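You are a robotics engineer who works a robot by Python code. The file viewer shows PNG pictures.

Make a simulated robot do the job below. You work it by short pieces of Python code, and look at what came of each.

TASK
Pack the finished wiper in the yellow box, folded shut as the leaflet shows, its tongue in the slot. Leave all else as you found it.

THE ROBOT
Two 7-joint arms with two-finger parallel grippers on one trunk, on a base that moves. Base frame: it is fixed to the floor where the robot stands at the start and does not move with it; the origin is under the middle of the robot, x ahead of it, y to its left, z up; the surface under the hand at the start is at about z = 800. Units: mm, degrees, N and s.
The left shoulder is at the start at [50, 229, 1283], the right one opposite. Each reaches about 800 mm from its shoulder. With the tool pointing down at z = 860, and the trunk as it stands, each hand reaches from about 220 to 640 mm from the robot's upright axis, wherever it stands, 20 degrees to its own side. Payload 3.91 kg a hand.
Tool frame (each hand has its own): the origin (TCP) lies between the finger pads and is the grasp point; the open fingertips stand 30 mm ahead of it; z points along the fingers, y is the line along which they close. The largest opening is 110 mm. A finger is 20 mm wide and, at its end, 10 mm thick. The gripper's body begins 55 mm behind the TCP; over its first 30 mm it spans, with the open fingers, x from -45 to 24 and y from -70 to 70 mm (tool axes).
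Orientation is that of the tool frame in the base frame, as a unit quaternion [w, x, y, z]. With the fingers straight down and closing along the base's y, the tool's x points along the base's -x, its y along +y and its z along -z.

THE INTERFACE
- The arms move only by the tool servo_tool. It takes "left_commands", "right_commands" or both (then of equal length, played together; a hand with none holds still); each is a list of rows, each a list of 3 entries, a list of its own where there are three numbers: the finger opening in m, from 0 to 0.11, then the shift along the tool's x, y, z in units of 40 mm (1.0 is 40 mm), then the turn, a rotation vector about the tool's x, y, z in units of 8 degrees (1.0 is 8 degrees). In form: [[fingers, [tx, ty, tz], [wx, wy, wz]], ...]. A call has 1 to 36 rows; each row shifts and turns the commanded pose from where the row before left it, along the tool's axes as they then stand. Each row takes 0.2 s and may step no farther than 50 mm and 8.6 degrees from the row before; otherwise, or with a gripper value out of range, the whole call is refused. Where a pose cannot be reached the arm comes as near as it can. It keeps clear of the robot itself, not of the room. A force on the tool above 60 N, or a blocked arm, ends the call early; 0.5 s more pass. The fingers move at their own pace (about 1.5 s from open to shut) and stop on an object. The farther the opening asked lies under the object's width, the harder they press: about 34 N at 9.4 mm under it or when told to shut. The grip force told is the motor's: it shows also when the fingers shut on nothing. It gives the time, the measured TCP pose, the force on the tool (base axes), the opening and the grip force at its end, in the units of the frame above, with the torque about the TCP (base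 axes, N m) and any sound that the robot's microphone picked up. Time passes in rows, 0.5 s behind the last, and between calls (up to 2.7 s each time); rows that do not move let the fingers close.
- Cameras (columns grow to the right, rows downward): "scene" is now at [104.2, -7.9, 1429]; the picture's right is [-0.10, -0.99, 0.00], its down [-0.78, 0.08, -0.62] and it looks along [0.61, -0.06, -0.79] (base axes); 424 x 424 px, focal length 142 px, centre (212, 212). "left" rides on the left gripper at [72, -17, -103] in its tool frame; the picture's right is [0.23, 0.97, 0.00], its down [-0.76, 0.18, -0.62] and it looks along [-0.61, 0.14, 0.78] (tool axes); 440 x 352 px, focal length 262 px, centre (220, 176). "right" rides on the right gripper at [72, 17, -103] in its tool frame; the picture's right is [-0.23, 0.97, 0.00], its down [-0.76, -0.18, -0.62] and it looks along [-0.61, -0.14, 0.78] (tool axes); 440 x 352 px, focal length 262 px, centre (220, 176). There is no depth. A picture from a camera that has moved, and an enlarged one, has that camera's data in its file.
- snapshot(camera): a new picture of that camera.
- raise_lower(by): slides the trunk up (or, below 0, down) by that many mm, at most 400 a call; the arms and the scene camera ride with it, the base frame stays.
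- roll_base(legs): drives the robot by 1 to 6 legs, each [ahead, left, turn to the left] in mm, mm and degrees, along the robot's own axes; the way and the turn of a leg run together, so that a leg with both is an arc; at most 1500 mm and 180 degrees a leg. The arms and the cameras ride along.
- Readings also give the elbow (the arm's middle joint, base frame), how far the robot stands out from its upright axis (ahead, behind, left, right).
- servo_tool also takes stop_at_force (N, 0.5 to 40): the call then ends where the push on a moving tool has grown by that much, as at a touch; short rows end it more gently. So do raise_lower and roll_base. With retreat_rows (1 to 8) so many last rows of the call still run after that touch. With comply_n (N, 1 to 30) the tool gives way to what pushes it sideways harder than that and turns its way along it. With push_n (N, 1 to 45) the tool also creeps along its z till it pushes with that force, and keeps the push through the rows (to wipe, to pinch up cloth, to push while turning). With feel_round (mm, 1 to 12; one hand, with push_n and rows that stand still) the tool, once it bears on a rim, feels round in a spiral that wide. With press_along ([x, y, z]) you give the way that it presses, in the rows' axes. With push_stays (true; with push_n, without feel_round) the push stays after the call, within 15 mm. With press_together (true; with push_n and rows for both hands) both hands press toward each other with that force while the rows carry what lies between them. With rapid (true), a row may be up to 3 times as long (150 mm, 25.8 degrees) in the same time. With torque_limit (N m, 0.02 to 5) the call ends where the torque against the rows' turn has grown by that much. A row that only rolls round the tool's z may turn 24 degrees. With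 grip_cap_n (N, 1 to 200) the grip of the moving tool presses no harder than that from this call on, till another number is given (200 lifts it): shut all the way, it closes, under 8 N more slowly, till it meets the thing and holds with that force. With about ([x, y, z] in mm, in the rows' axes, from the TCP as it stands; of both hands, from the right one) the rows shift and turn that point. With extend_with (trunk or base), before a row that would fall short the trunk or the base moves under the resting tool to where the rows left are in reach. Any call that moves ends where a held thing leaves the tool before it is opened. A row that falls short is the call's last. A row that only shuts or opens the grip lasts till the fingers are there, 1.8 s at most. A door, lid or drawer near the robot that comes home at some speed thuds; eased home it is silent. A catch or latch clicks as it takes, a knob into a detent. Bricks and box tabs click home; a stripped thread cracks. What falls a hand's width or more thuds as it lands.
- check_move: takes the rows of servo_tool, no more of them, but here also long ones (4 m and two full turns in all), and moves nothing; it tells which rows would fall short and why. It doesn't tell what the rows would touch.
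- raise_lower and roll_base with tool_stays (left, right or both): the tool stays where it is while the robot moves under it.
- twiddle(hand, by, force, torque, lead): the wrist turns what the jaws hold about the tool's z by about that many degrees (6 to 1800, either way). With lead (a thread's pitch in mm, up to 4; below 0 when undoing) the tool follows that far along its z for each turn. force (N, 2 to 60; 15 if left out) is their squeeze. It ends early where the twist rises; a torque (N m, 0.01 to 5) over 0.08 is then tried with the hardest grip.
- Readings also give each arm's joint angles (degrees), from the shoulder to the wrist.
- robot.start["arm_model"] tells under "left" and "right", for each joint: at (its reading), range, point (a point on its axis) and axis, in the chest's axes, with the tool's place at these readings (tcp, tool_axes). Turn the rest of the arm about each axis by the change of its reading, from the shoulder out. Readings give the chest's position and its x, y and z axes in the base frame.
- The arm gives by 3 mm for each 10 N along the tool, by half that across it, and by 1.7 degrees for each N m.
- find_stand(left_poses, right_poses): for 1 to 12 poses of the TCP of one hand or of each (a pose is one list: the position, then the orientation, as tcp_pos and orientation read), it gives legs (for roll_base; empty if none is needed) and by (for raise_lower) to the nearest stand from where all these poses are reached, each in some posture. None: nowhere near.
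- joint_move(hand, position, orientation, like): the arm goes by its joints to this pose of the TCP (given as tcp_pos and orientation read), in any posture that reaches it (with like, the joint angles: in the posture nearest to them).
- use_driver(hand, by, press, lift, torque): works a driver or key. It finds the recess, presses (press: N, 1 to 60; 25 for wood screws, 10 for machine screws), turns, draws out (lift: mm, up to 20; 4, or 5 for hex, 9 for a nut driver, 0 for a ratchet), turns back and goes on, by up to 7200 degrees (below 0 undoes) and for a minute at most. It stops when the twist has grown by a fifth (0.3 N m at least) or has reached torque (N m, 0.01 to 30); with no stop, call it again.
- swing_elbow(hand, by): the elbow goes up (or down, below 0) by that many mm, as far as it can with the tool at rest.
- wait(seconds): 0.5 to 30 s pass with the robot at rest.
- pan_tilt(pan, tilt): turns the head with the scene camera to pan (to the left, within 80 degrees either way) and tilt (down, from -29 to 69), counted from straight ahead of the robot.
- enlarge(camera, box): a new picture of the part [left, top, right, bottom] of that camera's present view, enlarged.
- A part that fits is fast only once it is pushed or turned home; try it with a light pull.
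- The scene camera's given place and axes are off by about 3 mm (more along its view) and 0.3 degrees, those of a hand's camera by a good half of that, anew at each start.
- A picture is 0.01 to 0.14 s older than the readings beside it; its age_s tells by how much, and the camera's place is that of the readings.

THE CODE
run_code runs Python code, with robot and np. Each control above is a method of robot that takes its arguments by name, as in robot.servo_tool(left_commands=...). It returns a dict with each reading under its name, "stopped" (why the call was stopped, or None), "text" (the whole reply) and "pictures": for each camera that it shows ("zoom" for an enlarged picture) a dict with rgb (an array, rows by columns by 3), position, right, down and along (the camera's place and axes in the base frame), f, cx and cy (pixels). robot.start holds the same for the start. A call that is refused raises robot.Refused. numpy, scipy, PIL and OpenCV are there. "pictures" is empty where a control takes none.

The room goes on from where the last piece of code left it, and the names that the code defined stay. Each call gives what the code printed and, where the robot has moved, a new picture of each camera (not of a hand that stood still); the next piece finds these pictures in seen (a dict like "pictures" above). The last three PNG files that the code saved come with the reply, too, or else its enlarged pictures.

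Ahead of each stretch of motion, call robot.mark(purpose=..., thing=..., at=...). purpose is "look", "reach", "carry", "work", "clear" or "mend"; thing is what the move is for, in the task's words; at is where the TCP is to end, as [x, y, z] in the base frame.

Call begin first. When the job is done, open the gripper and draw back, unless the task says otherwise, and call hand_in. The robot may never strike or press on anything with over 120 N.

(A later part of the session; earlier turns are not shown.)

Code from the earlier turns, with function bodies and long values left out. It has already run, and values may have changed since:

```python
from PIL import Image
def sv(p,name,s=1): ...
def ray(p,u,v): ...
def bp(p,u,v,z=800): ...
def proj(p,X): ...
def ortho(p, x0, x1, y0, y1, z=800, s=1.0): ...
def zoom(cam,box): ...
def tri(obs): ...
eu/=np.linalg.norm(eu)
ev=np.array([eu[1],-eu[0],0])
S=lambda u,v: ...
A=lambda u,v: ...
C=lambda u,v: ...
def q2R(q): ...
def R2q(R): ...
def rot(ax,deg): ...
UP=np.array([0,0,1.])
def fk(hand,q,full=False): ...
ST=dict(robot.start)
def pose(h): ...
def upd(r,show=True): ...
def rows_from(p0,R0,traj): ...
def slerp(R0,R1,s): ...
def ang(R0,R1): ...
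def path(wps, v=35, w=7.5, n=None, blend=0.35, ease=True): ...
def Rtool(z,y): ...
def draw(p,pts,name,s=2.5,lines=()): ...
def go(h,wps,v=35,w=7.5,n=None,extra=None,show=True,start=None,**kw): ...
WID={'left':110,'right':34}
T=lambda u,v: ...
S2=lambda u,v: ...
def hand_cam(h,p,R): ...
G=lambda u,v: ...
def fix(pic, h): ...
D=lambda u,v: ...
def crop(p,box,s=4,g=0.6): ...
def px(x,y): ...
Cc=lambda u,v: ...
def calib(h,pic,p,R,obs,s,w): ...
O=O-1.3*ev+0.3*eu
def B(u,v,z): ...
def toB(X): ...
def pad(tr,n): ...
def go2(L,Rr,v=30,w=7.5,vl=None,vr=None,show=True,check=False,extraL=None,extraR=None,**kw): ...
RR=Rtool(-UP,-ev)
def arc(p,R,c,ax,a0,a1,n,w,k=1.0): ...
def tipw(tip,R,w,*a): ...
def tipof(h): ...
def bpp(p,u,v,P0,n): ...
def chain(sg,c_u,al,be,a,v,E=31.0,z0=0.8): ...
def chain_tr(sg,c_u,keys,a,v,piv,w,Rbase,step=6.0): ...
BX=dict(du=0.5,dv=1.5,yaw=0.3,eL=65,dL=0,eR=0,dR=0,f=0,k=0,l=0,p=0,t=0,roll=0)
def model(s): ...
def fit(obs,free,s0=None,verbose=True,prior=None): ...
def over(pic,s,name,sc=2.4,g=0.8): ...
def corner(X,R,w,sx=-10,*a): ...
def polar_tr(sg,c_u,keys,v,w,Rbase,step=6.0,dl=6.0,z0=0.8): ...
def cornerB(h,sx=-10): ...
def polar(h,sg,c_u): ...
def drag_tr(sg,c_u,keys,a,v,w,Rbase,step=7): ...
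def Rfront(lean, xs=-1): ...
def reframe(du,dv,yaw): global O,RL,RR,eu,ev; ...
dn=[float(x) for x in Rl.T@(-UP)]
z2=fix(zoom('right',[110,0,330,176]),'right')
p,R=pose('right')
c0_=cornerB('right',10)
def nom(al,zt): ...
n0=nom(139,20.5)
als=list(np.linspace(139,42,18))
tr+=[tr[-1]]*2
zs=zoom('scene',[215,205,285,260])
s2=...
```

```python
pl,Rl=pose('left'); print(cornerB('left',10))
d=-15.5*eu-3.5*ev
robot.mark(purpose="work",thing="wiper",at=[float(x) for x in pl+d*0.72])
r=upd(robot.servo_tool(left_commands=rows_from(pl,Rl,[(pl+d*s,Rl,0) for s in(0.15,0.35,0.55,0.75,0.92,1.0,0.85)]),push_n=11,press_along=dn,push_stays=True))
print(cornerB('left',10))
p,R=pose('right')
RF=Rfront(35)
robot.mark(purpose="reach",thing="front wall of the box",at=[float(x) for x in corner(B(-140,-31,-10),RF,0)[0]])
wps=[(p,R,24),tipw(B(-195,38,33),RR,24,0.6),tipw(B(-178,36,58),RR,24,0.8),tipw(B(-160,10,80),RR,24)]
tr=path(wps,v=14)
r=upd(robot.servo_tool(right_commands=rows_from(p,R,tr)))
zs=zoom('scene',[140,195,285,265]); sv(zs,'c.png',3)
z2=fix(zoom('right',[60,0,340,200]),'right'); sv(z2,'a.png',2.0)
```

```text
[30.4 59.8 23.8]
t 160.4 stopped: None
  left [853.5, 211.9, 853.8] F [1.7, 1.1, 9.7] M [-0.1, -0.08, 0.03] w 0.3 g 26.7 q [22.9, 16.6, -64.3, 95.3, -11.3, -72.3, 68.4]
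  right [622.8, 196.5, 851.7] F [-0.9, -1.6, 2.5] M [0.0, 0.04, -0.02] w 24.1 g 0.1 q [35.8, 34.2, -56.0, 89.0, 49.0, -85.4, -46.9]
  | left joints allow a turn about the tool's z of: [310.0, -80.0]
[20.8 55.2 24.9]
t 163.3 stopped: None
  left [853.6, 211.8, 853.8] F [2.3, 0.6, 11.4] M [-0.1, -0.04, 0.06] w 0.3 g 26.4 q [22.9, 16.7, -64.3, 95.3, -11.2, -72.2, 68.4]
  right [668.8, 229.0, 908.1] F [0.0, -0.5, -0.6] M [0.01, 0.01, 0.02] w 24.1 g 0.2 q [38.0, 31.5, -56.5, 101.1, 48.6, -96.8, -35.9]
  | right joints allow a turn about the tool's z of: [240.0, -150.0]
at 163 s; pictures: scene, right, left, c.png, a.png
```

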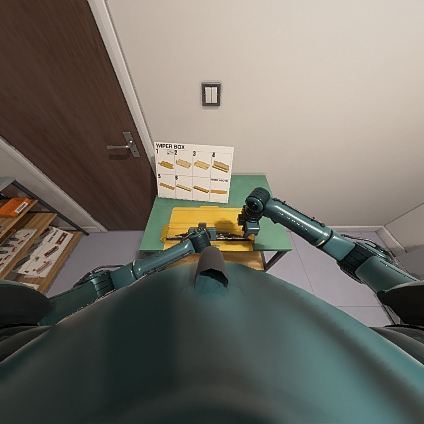

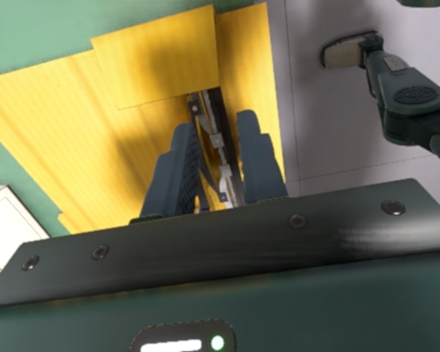

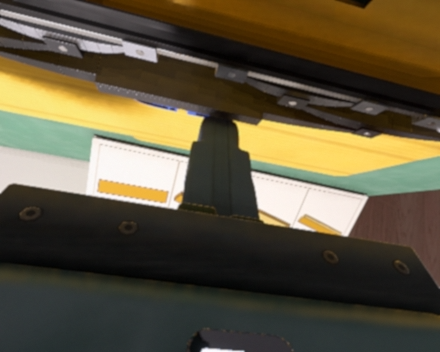

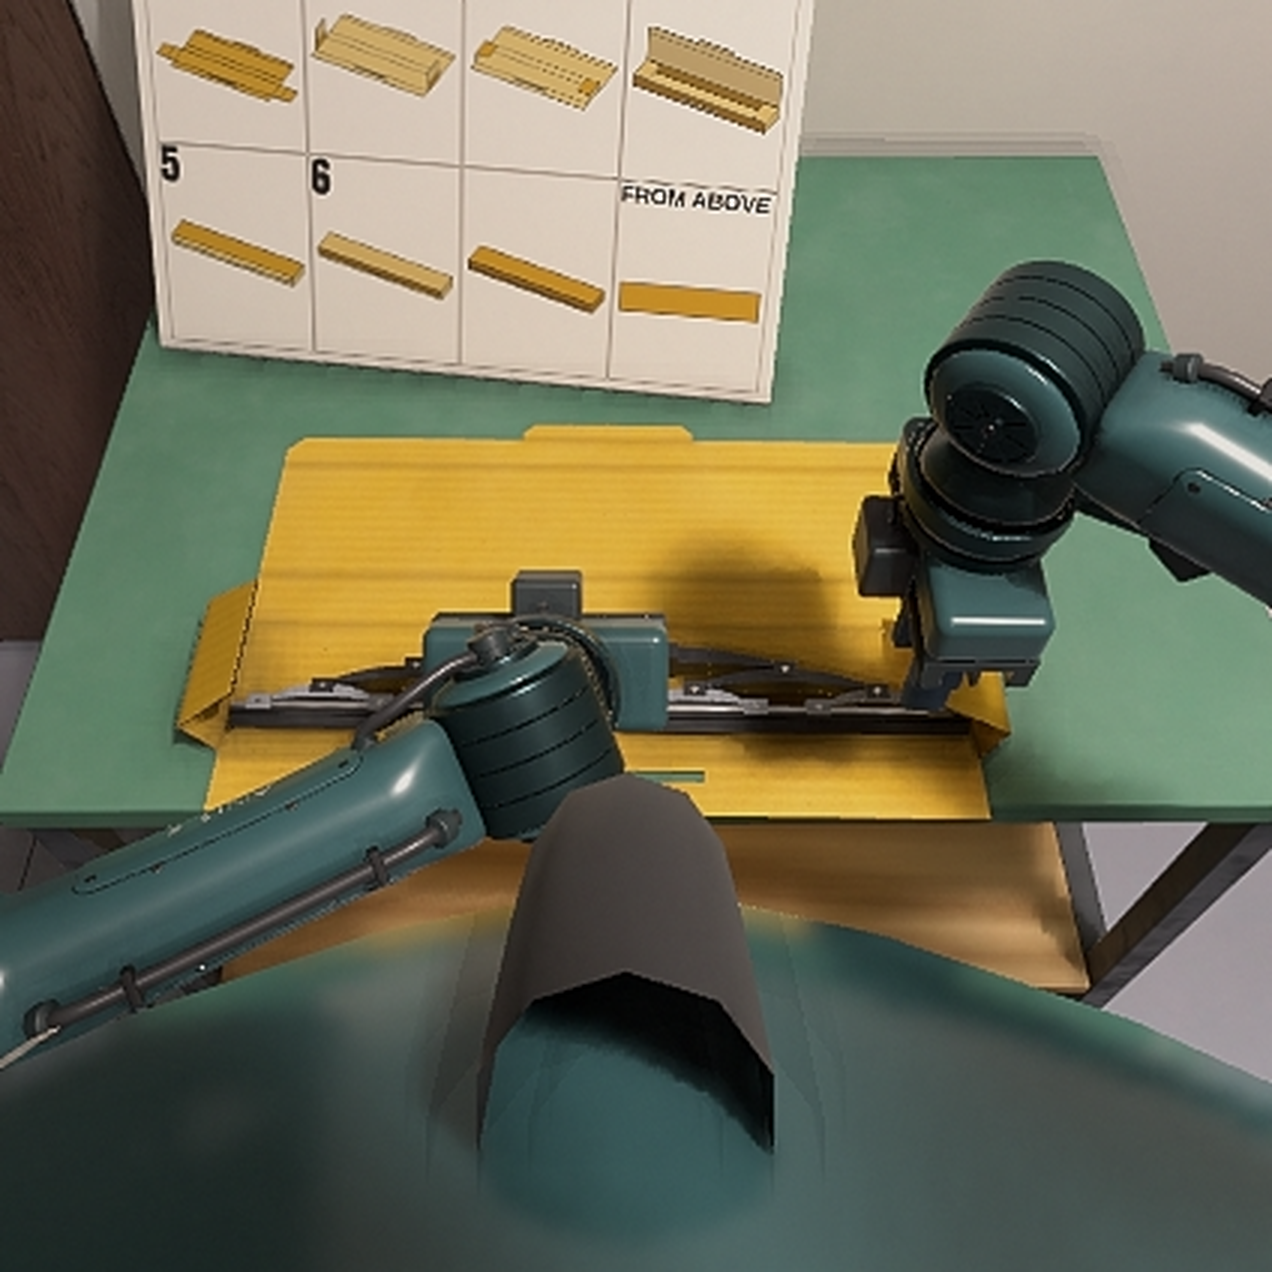

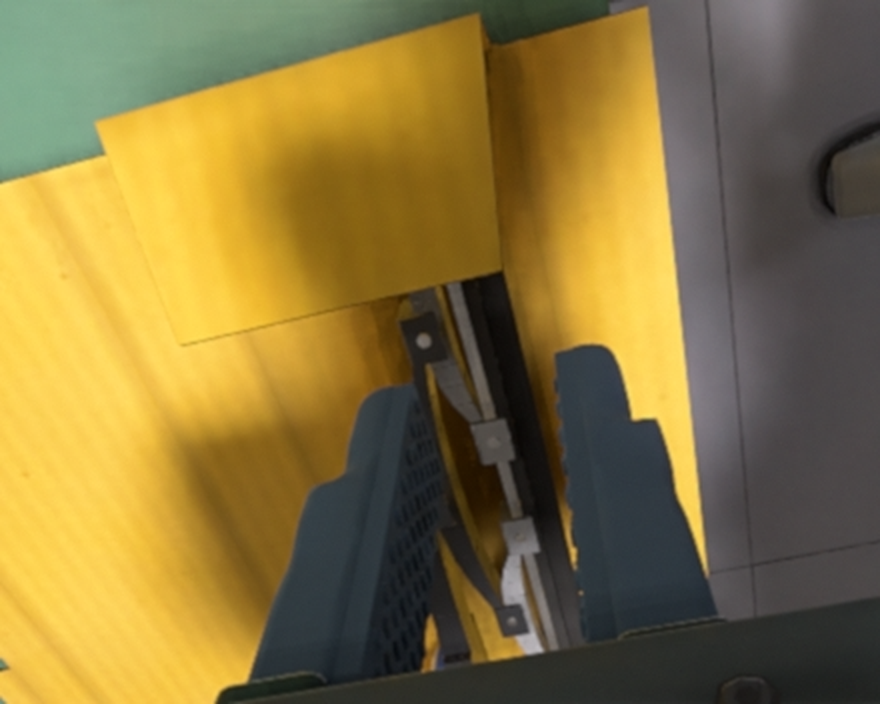

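```python
zs=zoom('scene',[140,205,210,260]); sv(zs,'c.png',2.4)
s=fit([(z2,2,{'DfR':(501,271),'DbR':(182,344),'EfR':(480,14),'EbR':(96,123),'FR':(648,7),'BfR':(492,46)})],['du','dv','eR','dR'],dict(BX,eR=72,dR=76,yaw=0.1))
print(ST['time_s'])
print('table edge',toB(bp(z2,612/2,8/2,800)))
```

```text
{'du': 4.4, 'dv': -1.1, 'eR': 71.9, 'dR': 81.5} res mm [ 0.   0.3 -0.1  0.6 -0.2 -0.1 -0.7 -0.4  0.4 -0.3  0.6  0.4]
163.3
table edge [-205.5  -27.6    0. ]
at 163 s; pictures: c.png
```

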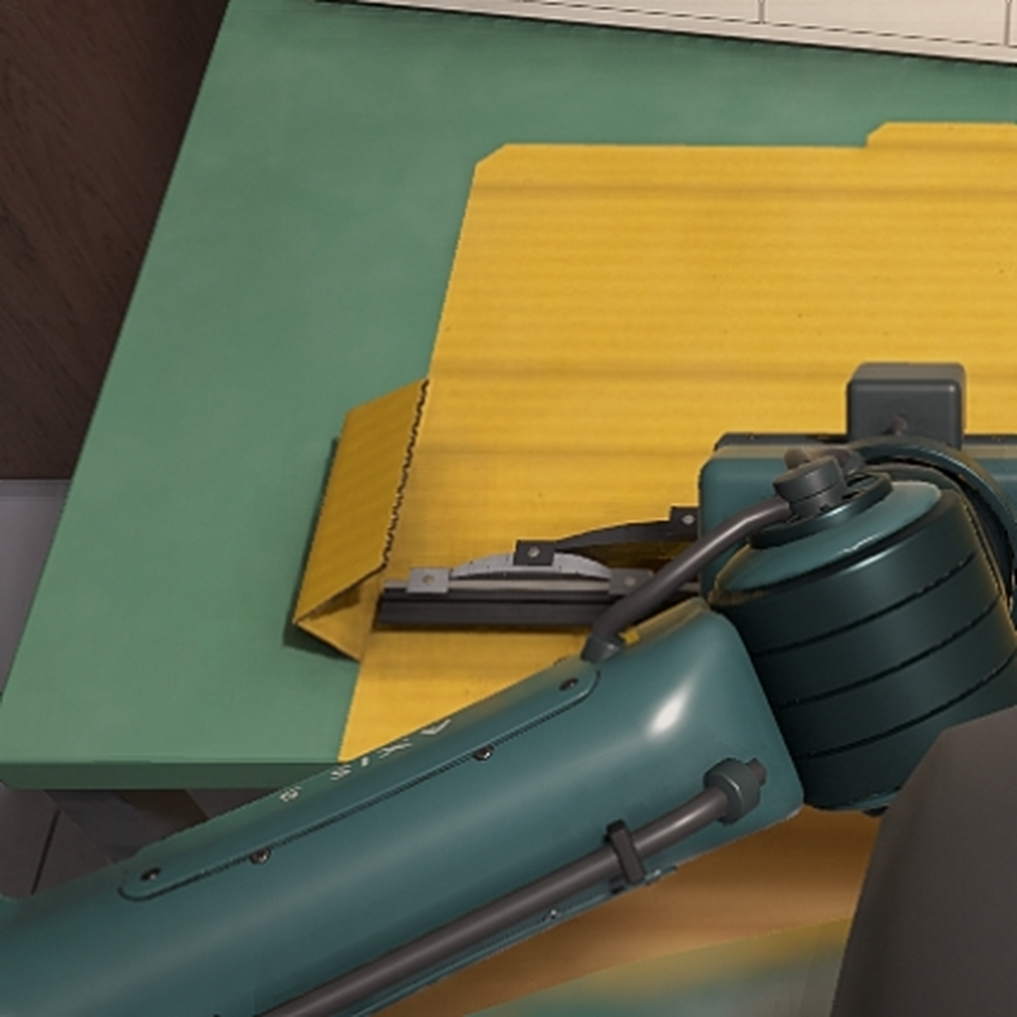

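```python
s2=fit([(zs,2.4,{'DfL':(383,567),'DbL':(428,380),'EfL':(295,623),'EbL':(347,413),'BfL':(360,659),'P0L':(477,164),'P1L':(506,144),'T0L':(866,147)})],['du','dv','eL','dL','yaw'],dict(BX,eL=66,dL=76,yaw=0.2))
print(toB(model(s2)['DfL']), 'wiper end',toB(bp(zs,382/2.4,583/2.4,815)))
```

```text
{'du': -2.1, 'dv': -3.1, 'eL': 62.0, 'dL': 79.2, 'yaw': 0.0} res mm [ 0.6 -0.7 -0.2  0.  -0.6 -0.4 -0.1 -0.3  0.3  0.8 -0.6  0.2  0.   0.3
  0.7  0. ]
[185.9   2.7  56.9] wiper end [200.6  18.4  15. ]
at 163 s; pictures: none, as the robot has not moved
```

```python
BX.update(du=0.8,dv=-0.9,yaw=0.1,eL=62,dL=79,eR=72,dR=81)
def front_tr(keys,u,w,v0=-1.1,z0=0.8,dl=6.0,step=6.0):
    out=[]
    for k0,k1 in zip(keys[:-1],keys[1:]):
        k0=np.array(k0,float);k1=np.array(k1,float); d=k1-k0
        n=int(np.ceil(max(np.hypot(d[0],np.radians(d[1])*(k0[0]+k1[0])/2)/dl,abs(d[2])/step,0.01)))
        for s in np.linspace(0,1,n+1)[1:]:
            rr,th,le=k0+s*d
            out.append(corner(B(u,v0-rr*np.cos(np.radians(th)),z0+rr*np.sin(np.radians(th))),Rfront(le),w))
    return out
p,R=pose('right'); RF=Rfront(35)
wps=[(p,R,24),corner(B(-150,-45,45),slerp(R,RF,0.75),8),corner(B(-145,-45,-5),RF,0),corner(B(-145,-38,-10),RF,0,-10,0.5)]
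tr=path(wps,v=18)
rows=rows_from(p,R,tr); print(len(rows),robot.check_move(right_commands=rows)['text'])
r=upd(robot.servo_tool(right_commands=rows)); WID['right']=0
print(cornerB('right'))
z2=fix(zoom('right',[60,0,380,220]),'right'); over(z2,BX,'a.png',2.4)
```

```text
16 every row is in reach
t 166.8 stopped: None
  left [853.5, 211.8, 853.8] F [1.5, 0.5, 11.9] M [-0.13, -0.07, 0.03] w 0.3 g 26.7 q [22.9, 16.7, -64.2, 95.4, -11.2, -72.2, 68.3]
  right [680.8, 302.2, 809.0] F [1.0, 0.9, -0.1] M [0.0, 0.02, -0.02] w 0.0 g 26.7 q [-7.0, 23.2, -43.6, 109.8, -16.0, -66.1, 53.5]
  | right joints allow a turn about the tool's z of: [40.0, -310.0]
[-143.7  -37.1   -9.9]
at 167 s; pictures: scene, right, a.png
```

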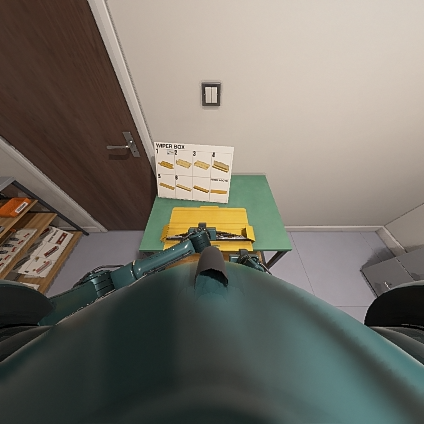

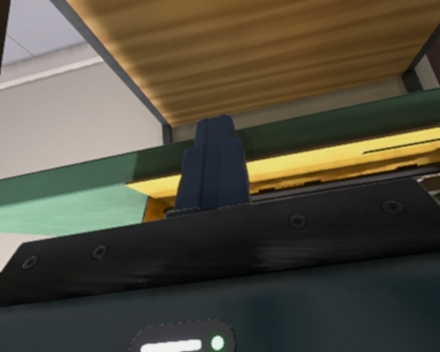

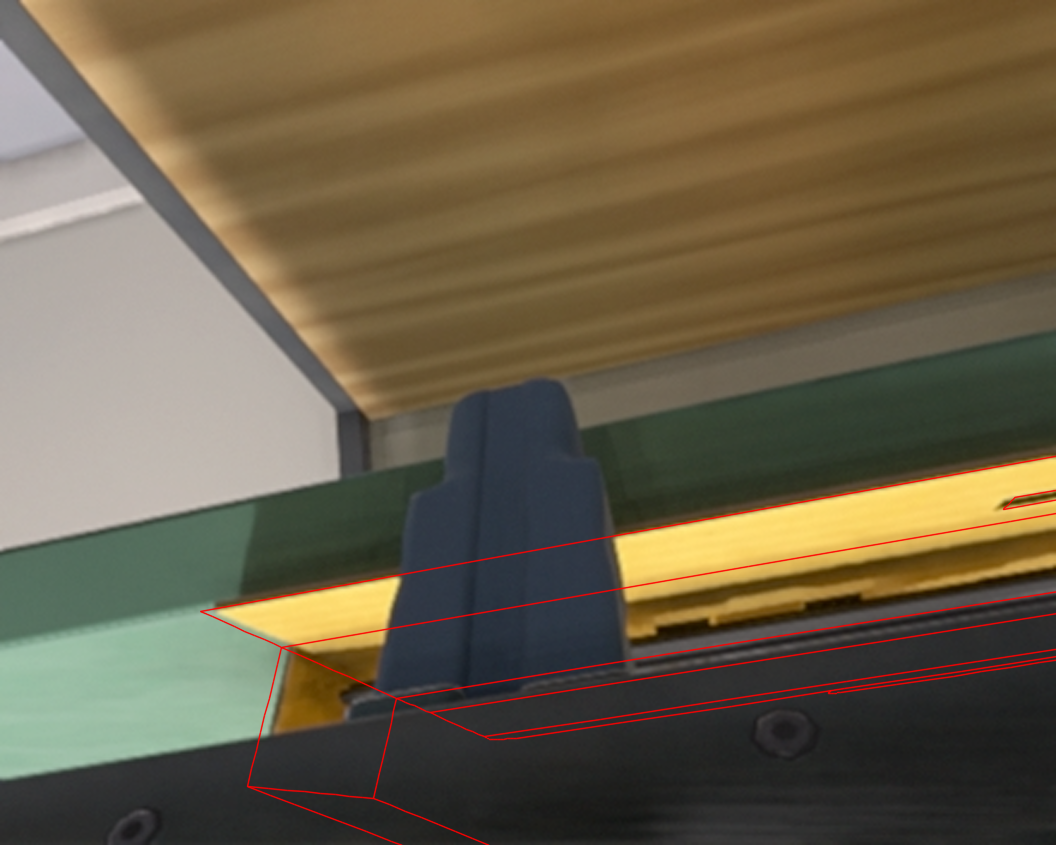

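```python
p,R=pose('right')
robot.mark(purpose="work",thing="front wall of the box",at=[float(x) for x in corner(B(-144,19,19),Rfront(14),0)[0]])
tr=front_tr([(37.6,-16.5,35),(31.5,-18,35),(30.5,0,35),(29.5,30,35),(28.5,60,33),(27.5,90,26),(27,120,18),(27,138,14)],-144,0,dl=5)
tr+=[tr[-1]]*2
r=upd(robot.servo_tool(right_commands=rows_from(p,R,tr),stop_at_force=14))
c=cornerB('right'); print(c,np.hypot(c[1]+1.1,c[2]-0.8),np.degrees(np.arctan2(c[2]-0.8,-(c[1]+1.1))))
zs=zoom('scene',[140,195,285,265]); sv(zs,'c.png',3)
z2=fix(zoom('right',[60,0,380,220]),'right'); sv(z2,'a.png',2.2)
```

```text
t 171.6 stopped: None
  left [853.4, 210.2, 855.0] F [1.9, -2.4, 10.5] M [-0.16, -0.05, 0.02] w 0.3 g 27.2 q [22.9, 16.7, -64.2, 95.3, -11.3, -72.0, 68.4]
  right [686.5, 238.0, 846.5] F [-0.6, -0.2, 0.0] M [0.0, 0.0, 0.02] w 0.0 g 26.1 q [11.4, 16.5, -36.0, 102.0, 11.7, -89.9, 38.0]
  | right joints allow a turn about the tool's z of: [70.0, -280.0]
[-143.4   19.    19.8] 27.658814146669414 136.61147667252456
at 172 s; pictures: scene, right, c.png, a.png
```

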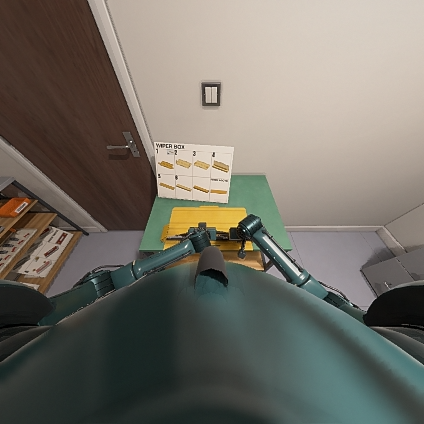

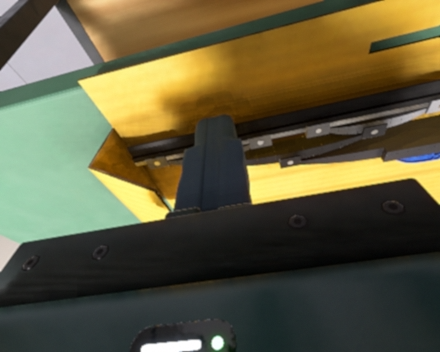

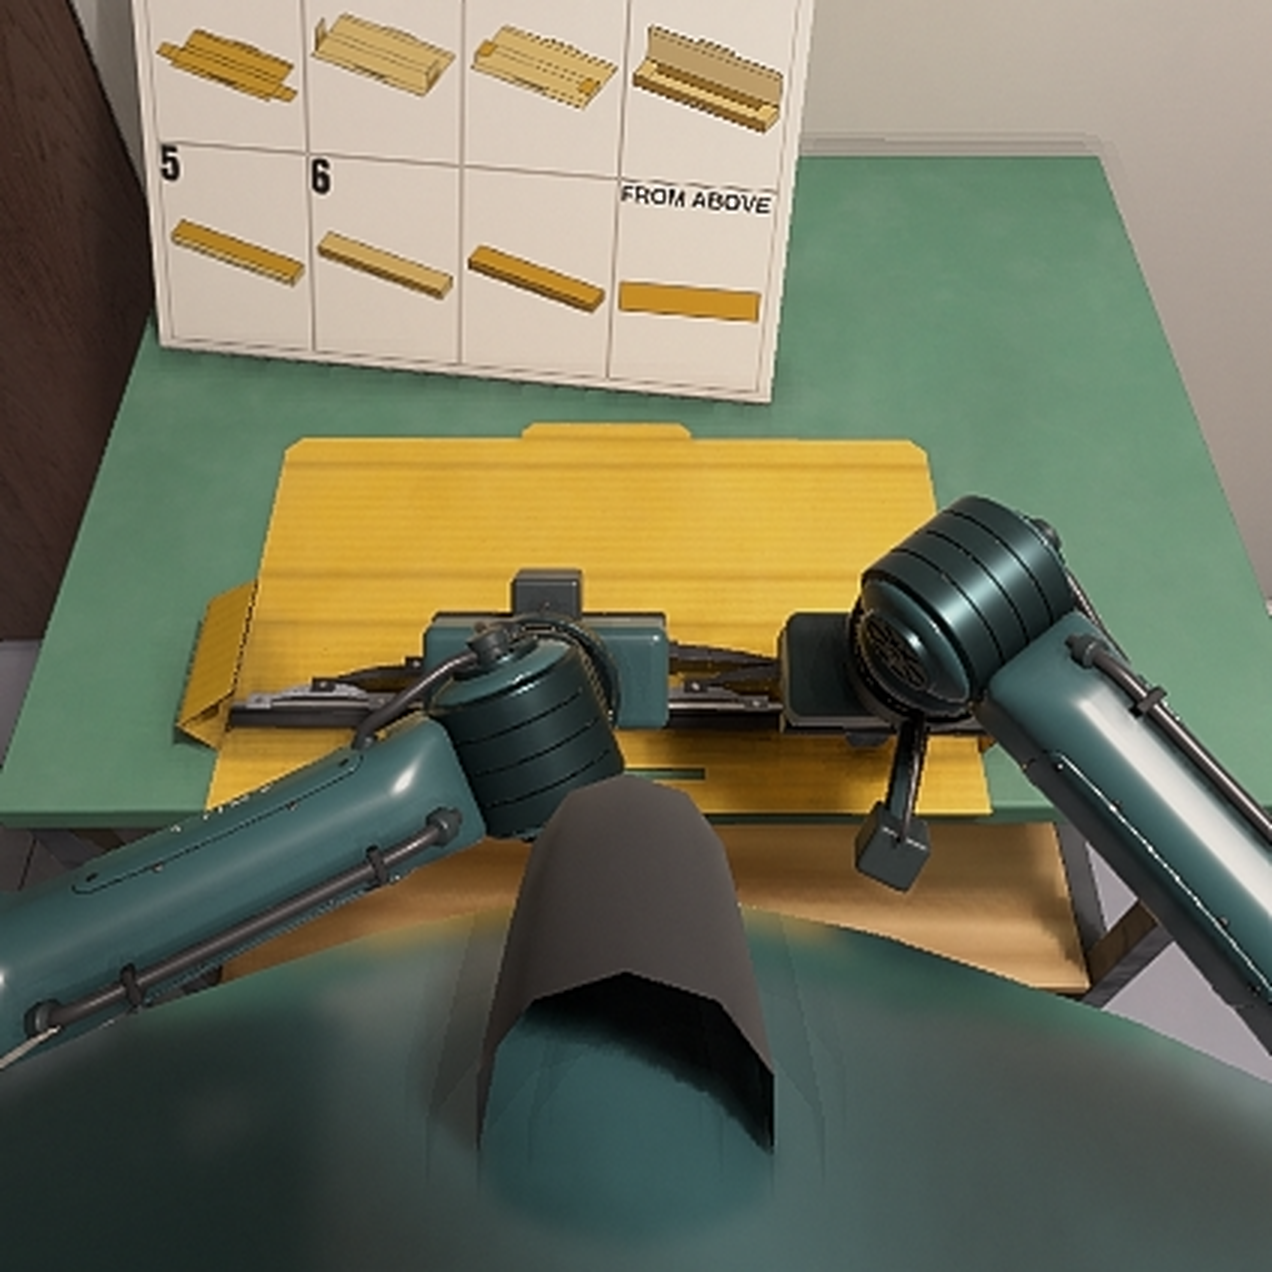

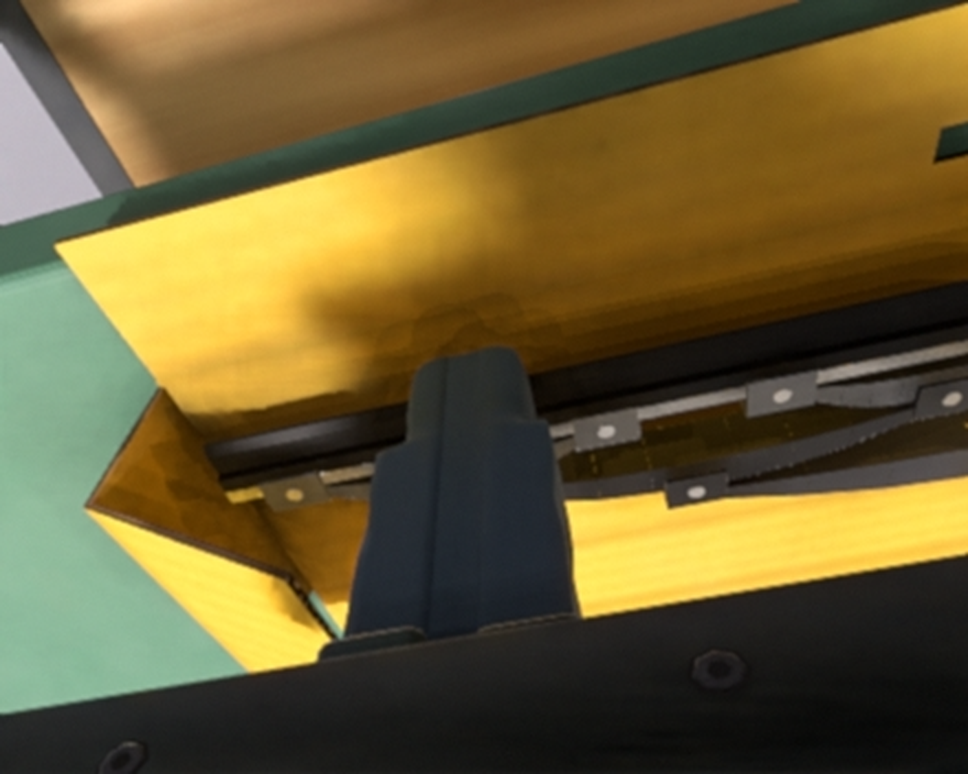

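```python
s=fit([(z2,2.2,{'FR':(55,243),'BfR':(160,390),'S1R':(941,130),'S0R':(934,162),'EfR':(87,508),'DfR':(293,577)})],['du','dv','f','eR','dR'],BX)
print(toB(model(s)['FR']))
for uv in [(5,283),(60,263)]: print(toB(bp(z2,uv[0]/2.2,uv[1]/2.2,800)))
z3=fix(zoom('right',[160,95,280,215]),'right'); p,R=pose('right')
draw(z3,[p+R@np.array([sx,sy,sz]) for sx in(10,) for sy in(-10,10) for sz in (30,20,10,0)],'a.png',2.2)
z=zoom('scene',[235,215,275,260]); sv(z,'b.png',2)
```

```text
{'du': 0.2, 'dv': 4.0, 'f': -10.0, 'eR': 76.5, 'dR': 78.7} res mm [-0.3 -1.6 -2.   0.9  1.2  0.3  1.4  1.4 -0.8  1.5  0.7  0.4]
[-208.4  -29.8   -4.7]
[-219.5  -25.7    0. ]
[-207.8  -26.8    0. ]
at 172 s; pictures: a.png, b.png
```

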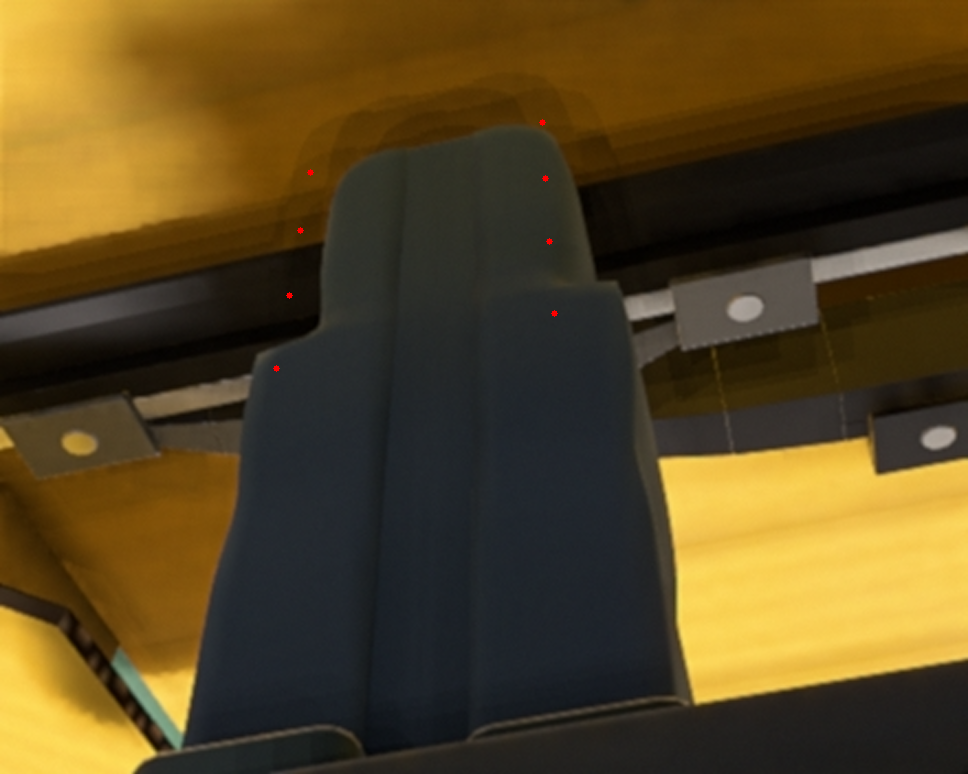

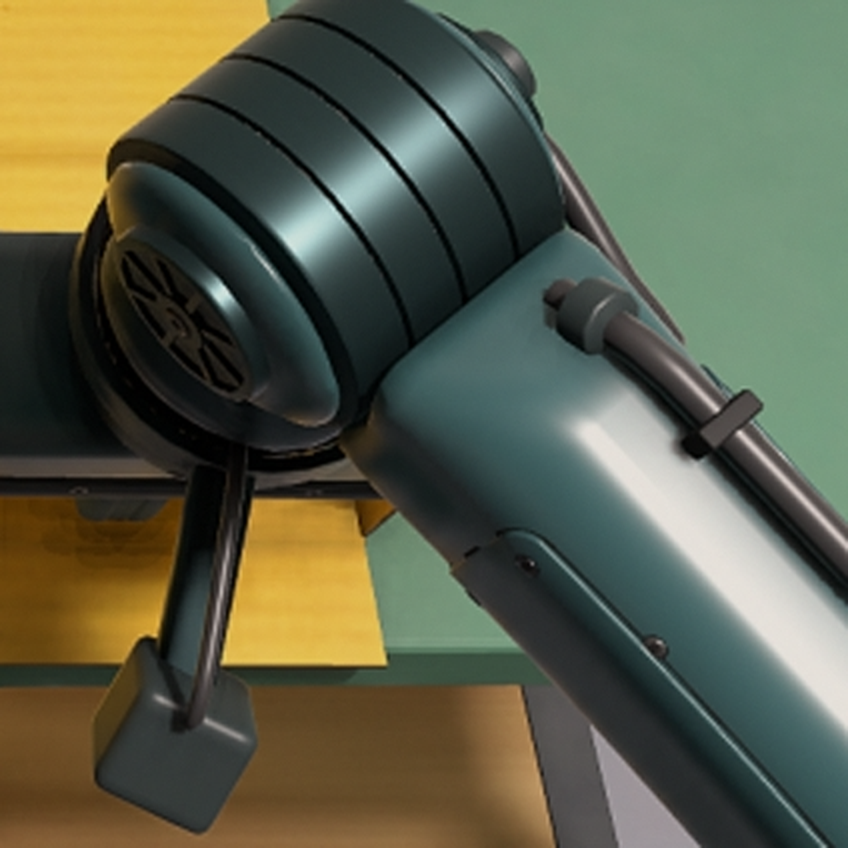

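```python
zs=zoom('scene',[140,195,285,265])
s2=fit([(zs,3,{'FR':(990,812),'P0L':(286,449),'P1L':(302,438),'T0L':(522,438),'T0R':(692,439),'P0R':(926,452),'P1R':(910,441),'BfL':(217,748)})],['du','dv','yaw'],BX)
def chk(h,wps):
    p,R=pose(h); tr=[(a,b,c) for a,b,c,*_ in wps]
    t=robot.check_move(**{h+'_commands':rows_from(p,R,tr)})['text']; return t.replace('\n',' ')[:330]
for back in (-30,0,30,70):
    print('--- blank shift',back)
    print('F hook',chk('right',[corner(B(-130,back-45,40),Rfront(45),0),corner(B(-130,back-20,-16),Rfront(45),0)]))
    print('T wipe',chk('left',[corner(B(30,back-25,80),Rfront(45),0),corner(B(25,back-20,28),Rfront(62),0)]))
    Rk=rot(ev,48)@RR
    print('lid hook',chk('right',[corner(B(-230,back+100,90),RR,0),corner(B(-215,back+165,18),Rk,0)]))
```

```text
{'du': -0.8, 'dv': -1.8, 'yaw': -0.0} res mm [ 1.2  0.4 -0.8 -0.2  0.8 -0.7 -0.4  0.1 -0.8 -0.   1.   0.1 -0.3 -0.5
 -0.8  0.1]
--- blank shift -30
F hook every row is in reach
T wipe every row is in reach
lid hook every row is in reach
--- blank shift 0
F hook every row is in reach
T wipe every row is in reach
lid hook right hand would fall short: row 2 (row 2: the arm is stretched; short by 11.0 mm and 4.0 degrees; the last pose is in reach with the trunk moved by -150.0 mm; with extend_with the robot looks for a place from which the rows are in reach)
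--- blank shift 30
F hook every row is in reach
T wipe every row is in reach
lid hook right hand would fall short: row 2 (row 2: the arm is stretched; short by 27.0 mm and 12.0 degrees; the last pose is in reach with the trunk moved by -100.0 mm; with extend_with the robot looks for a place from which the rows are in reach)
--- blank shift 70
F hook every row is in reach
T wipe every row is in reach
lid hook right hand would fall short: row 2 (row 2: the arm is stretched; short by 54.0 mm and 24.0 degrees; the last pose is in reach with the trunk moved by -250.0 mm; with extend_with the robot looks for a place from which the rows are in reach)
at 172 s; pictures: scene, 224_zoom.png
```

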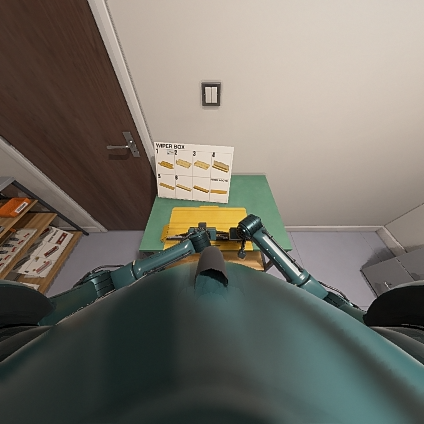

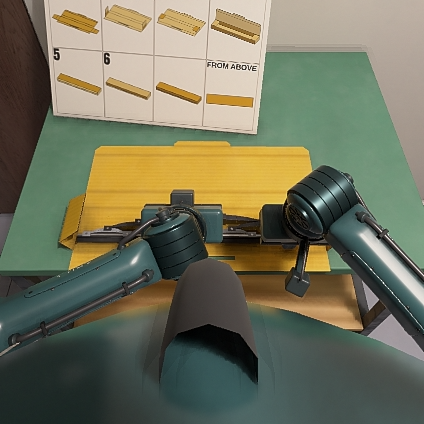

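```python
print(BX, O, eu, ev, WID)
s=robot.snapshot(camera="scene")
print(s['text'])
```

```text
{'du': 0.8, 'dv': -0.9, 'yaw': 0.1, 'eL': 62, 'dL': 79, 'eR': 72, 'dR': 81, 'f': 0, 'k': 0, 'l': 0, 'p': 0, 't': 0, 'roll': 0} [829.30841904 252.24309434 800.        ] [0.99634537 0.08541611 0.        ] [ 0.08541611 -0.99634537  0.        ] {'left': 0, 'right': 0}
taken
at 172 s; pictures: none, as the robot has not moved
```

```python
print(s['pictures'].keys(), seen.keys())
ps=zoom('scene',(100,130,324,300))
sv(ps,'a.png',1)
pl=robot.snapshot(camera="left")['pictures']; pr=robot.snapshot(camera="right")['pictures']
print(pl.keys(),pr.keys())
pl=fix(pl['left'],'left'); pr=fix(pr['right'],'right')
sv(pl,'b.png',2); sv(pr,'c.png',2)
print(cornerB('left',10),cornerB('right'))
```

```text
dict_keys(['scene']) dict_keys(['scene', 'right', 'left'])
dict_keys(['left']) dict_keys(['right'])
[20.4 56.9 26.2] [-143.4   19.    19.8]
at 172 s; pictures: a.png, b.png, c.png
```

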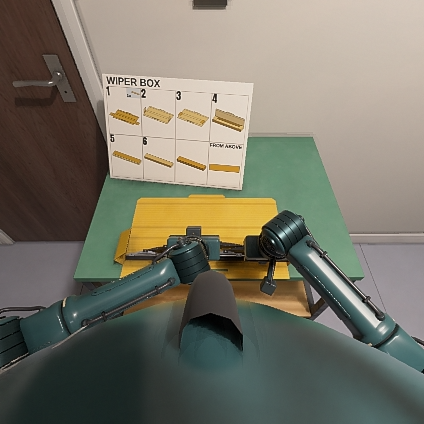

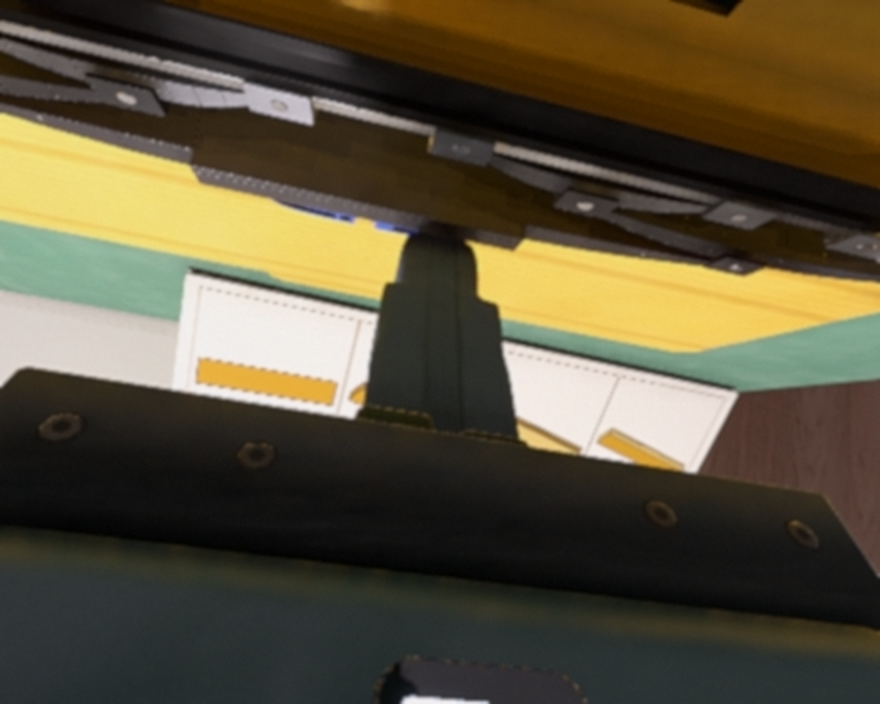

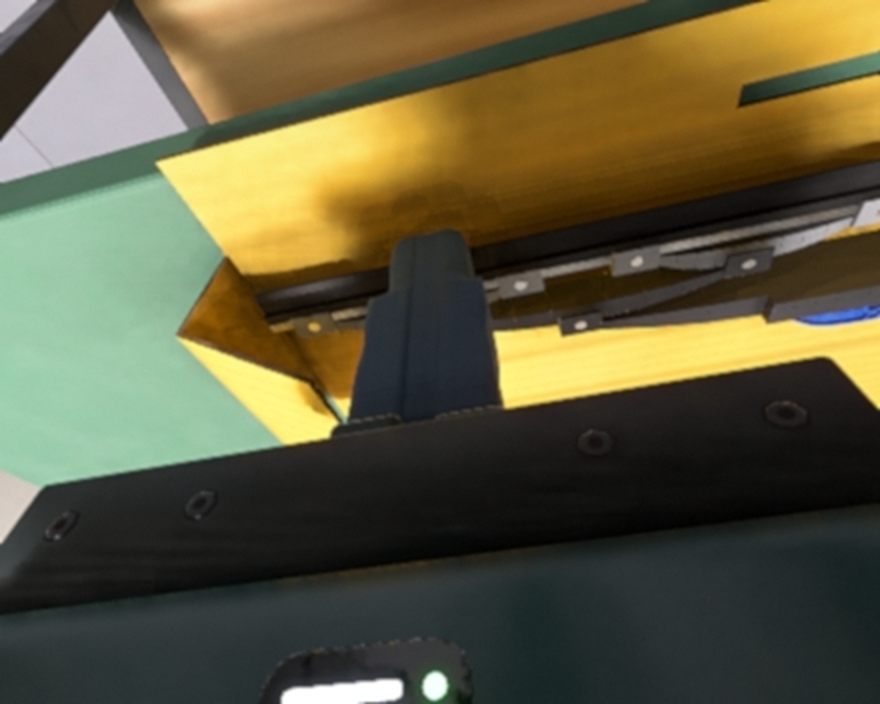

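```python
print(ps['rgb'].shape, ps['f'],ps['cx'],ps['cy'])
r=robot.enlarge(camera='scene',box=[100,170,310,300]); print(r['text']); ps=r['pictures']['zoom']; print(ps['rgb'].shape)
Image.fromarray(ps['rgb']).save('z1.png')
r=robot.enlarge(camera='scene',box=[175,90,255,190]); Image.fromarray(r['pictures']['zoom']['rgb']).save('z2.png')
r=robot.enlarge(camera='scene',box=[105,90,185,190]); Image.fromarray(r['pictures']['zoom']['rgb']).save('z3.png')
```

```text
(424, 424, 3) 269.3 212.0 206.3
2.02 times; it has an f, cx and cy of its own
(424, 424, 3)
at 172 s; pictures: z1.png, z2.png, z3.png
```

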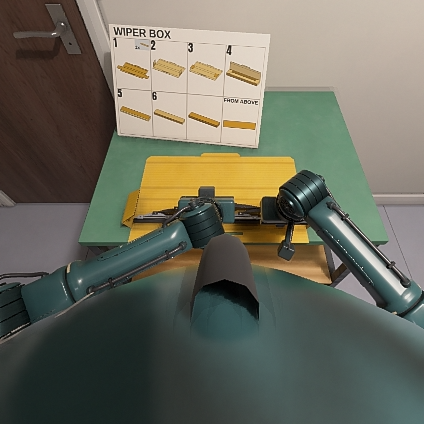

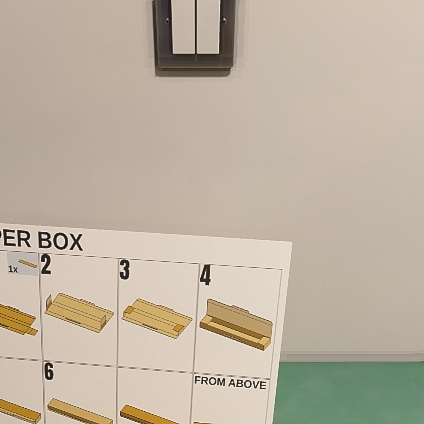

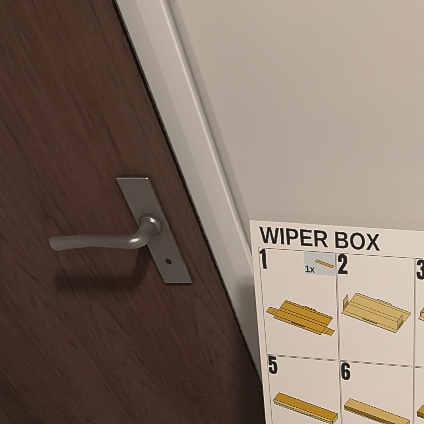

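```python
a=zoom('scene',(150,160,195,205)); sv(a,'z1.png',2)
b=zoom('scene',(185,160,230,205)); sv(b,'z2.png',2)
c=zoom('scene',(150,195,260,265)); sv(c,'z3.png',2.4)
```

```text
at 172 s; pictures: z1.png, z2.png, z3.png
```

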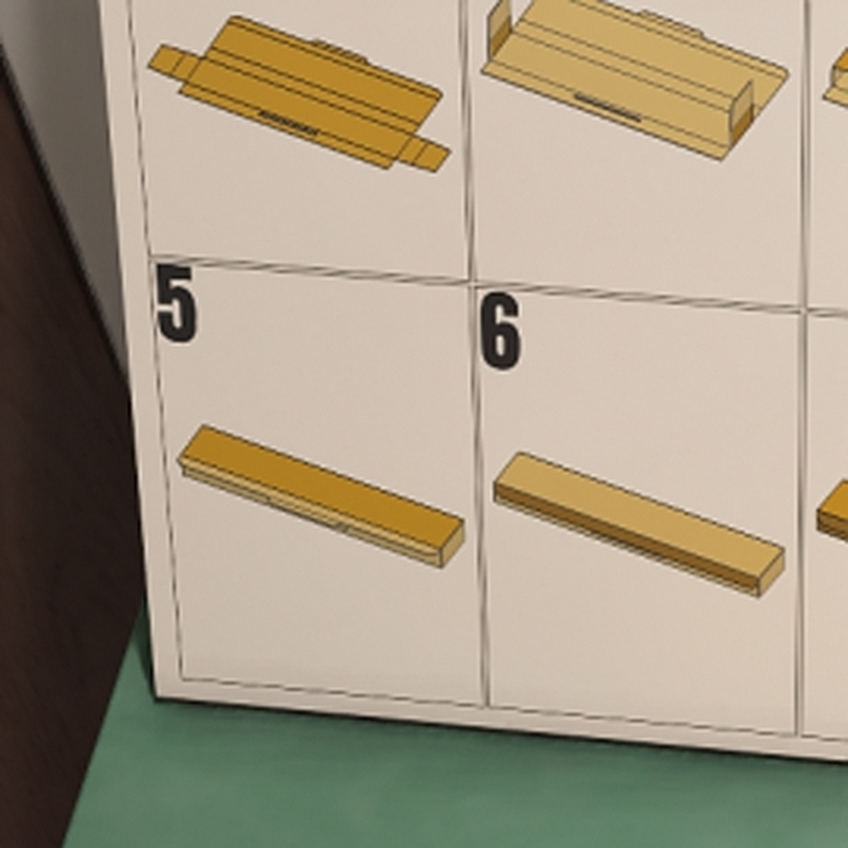

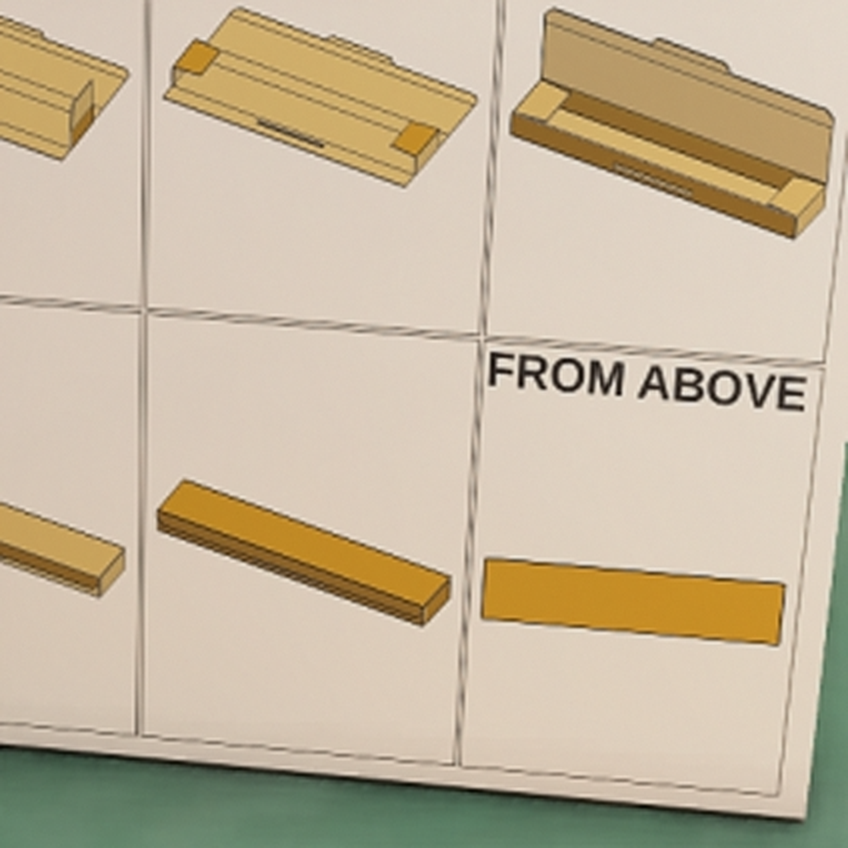

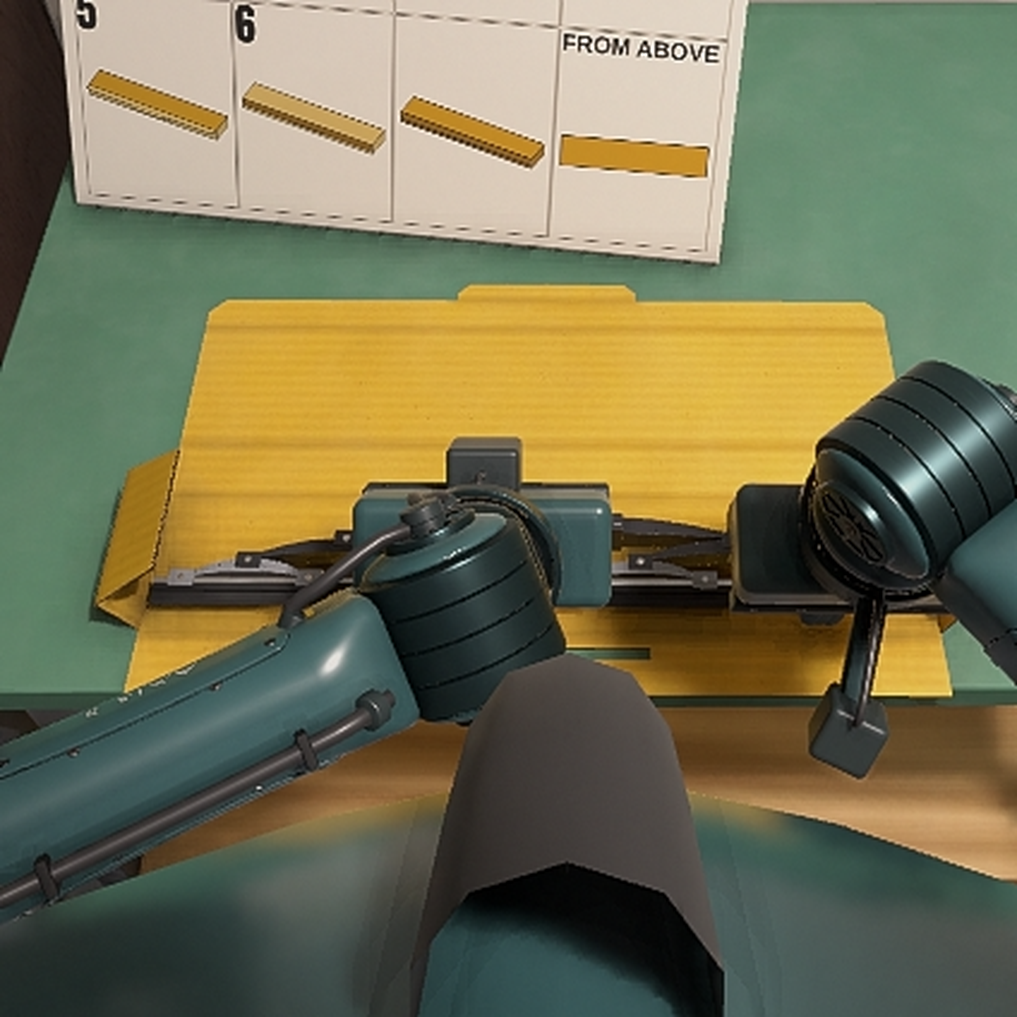

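```python
def uvz(d): return np.round([d@eu,d@ev,d[2]],2)
RH=rot(ev,48)@RR; print('RH axes',[uvz(RH[:,i]) for i in range(3)])
print('RR axes',[uvz(RR[:,i]) for i in range(3)])
print('Rf axes',[uvz(Rfront(25)[:,i]) for i in range(3)])
Lw=[corner(B(18,52,44),Rfront(42),10,10),corner(B(6,-2,38),Rfront(30),80,10),corner(B(0.5,-13,22),Rfront(25),108,10),corner(B(0.5,-13,6),Rfront(25),108,10,0.5)]
print(chk('left',Lw+[corner(B(0.5,-58,-5),Rfront(25),108,10)]))
Rw=[corner(B(-146,14,60),Rfront(14),0),corner(B(-215,60,100),slerp(Rfront(14),RH,0.55),0),corner(B(-232,118,45),RH,0),corner(B(-226,120,19),RH,0,-10,0.6)]
print(chk('right',Rw+[corner(B(-192,120,19),RH,0)]))
go2(Lw,Rw,check=True)
```

```text
RH axes [array([-0.67, -0.  , -0.74]), array([-0., -1.,  0.]), array([ 0.74, -0.  , -0.67])]
RR axes [array([-1.,  0.,  0.]), array([ 0., -1.,  0.]), array([ 0.,  0., -1.])]
Rf axes [array([ 0.  , -0.91, -0.42]), array([ 1., -0.,  0.]), array([ 0.  ,  0.42, -0.91])]
every row is in reach
every row is in reach
18 every row is in reach
at 172 s; pictures: scene
```

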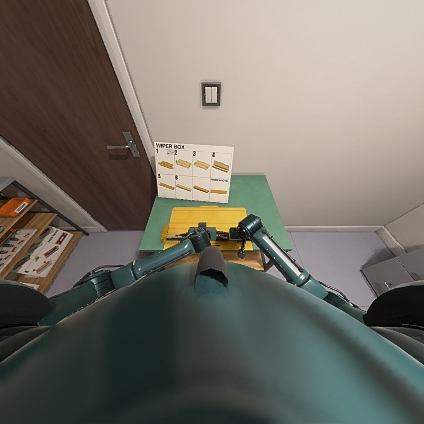

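```python
Rw=[corner(B(-149,14,70),Rfront(14),0),corner(B(-218,60,102),slerp(Rfront(14),RH,0.55),0),corner(B(-234,118,52),RH,0),corner(B(-228,120,21),RH,0,-10,0.6)]
robot.mark(purpose="reach",thing="yellow box (front wall to draw it to the table edge; lid edge)",at=[float(x) for x in Lw[-1][0]])
r=go2(Lw,Rw)
print(cornerB('left',10),cornerB('right'))
```

```text
t 175.9 stopped: None
  left [828.4, 269.8, 832.9] F [-1.2, -0.8, 3.9] M [-0.03, 0.0, 0.05] w 107.4 g 0.1 q [20.8, 13.7, -63.0, 97.4, 3.0, -83.2, 62.8]
  right [583.4, 111.5, 833.2] F [0.4, -0.4, 0.1] M [-0.01, -0.02, 0.01] w 0.0 g 26.1 q [40.2, 23.6, -27.6, 34.9, 85.8, -80.7, -107.3]
  | left joints allow a turn about the tool's z of: [300.0, -70.0]
  | right joints allow a turn about the tool's z of: [280.0, -60.0]
[  0.7 -14.2   1.5] [-228.   119.3   20.6]
at 176 s; pictures: scene, right, left
```

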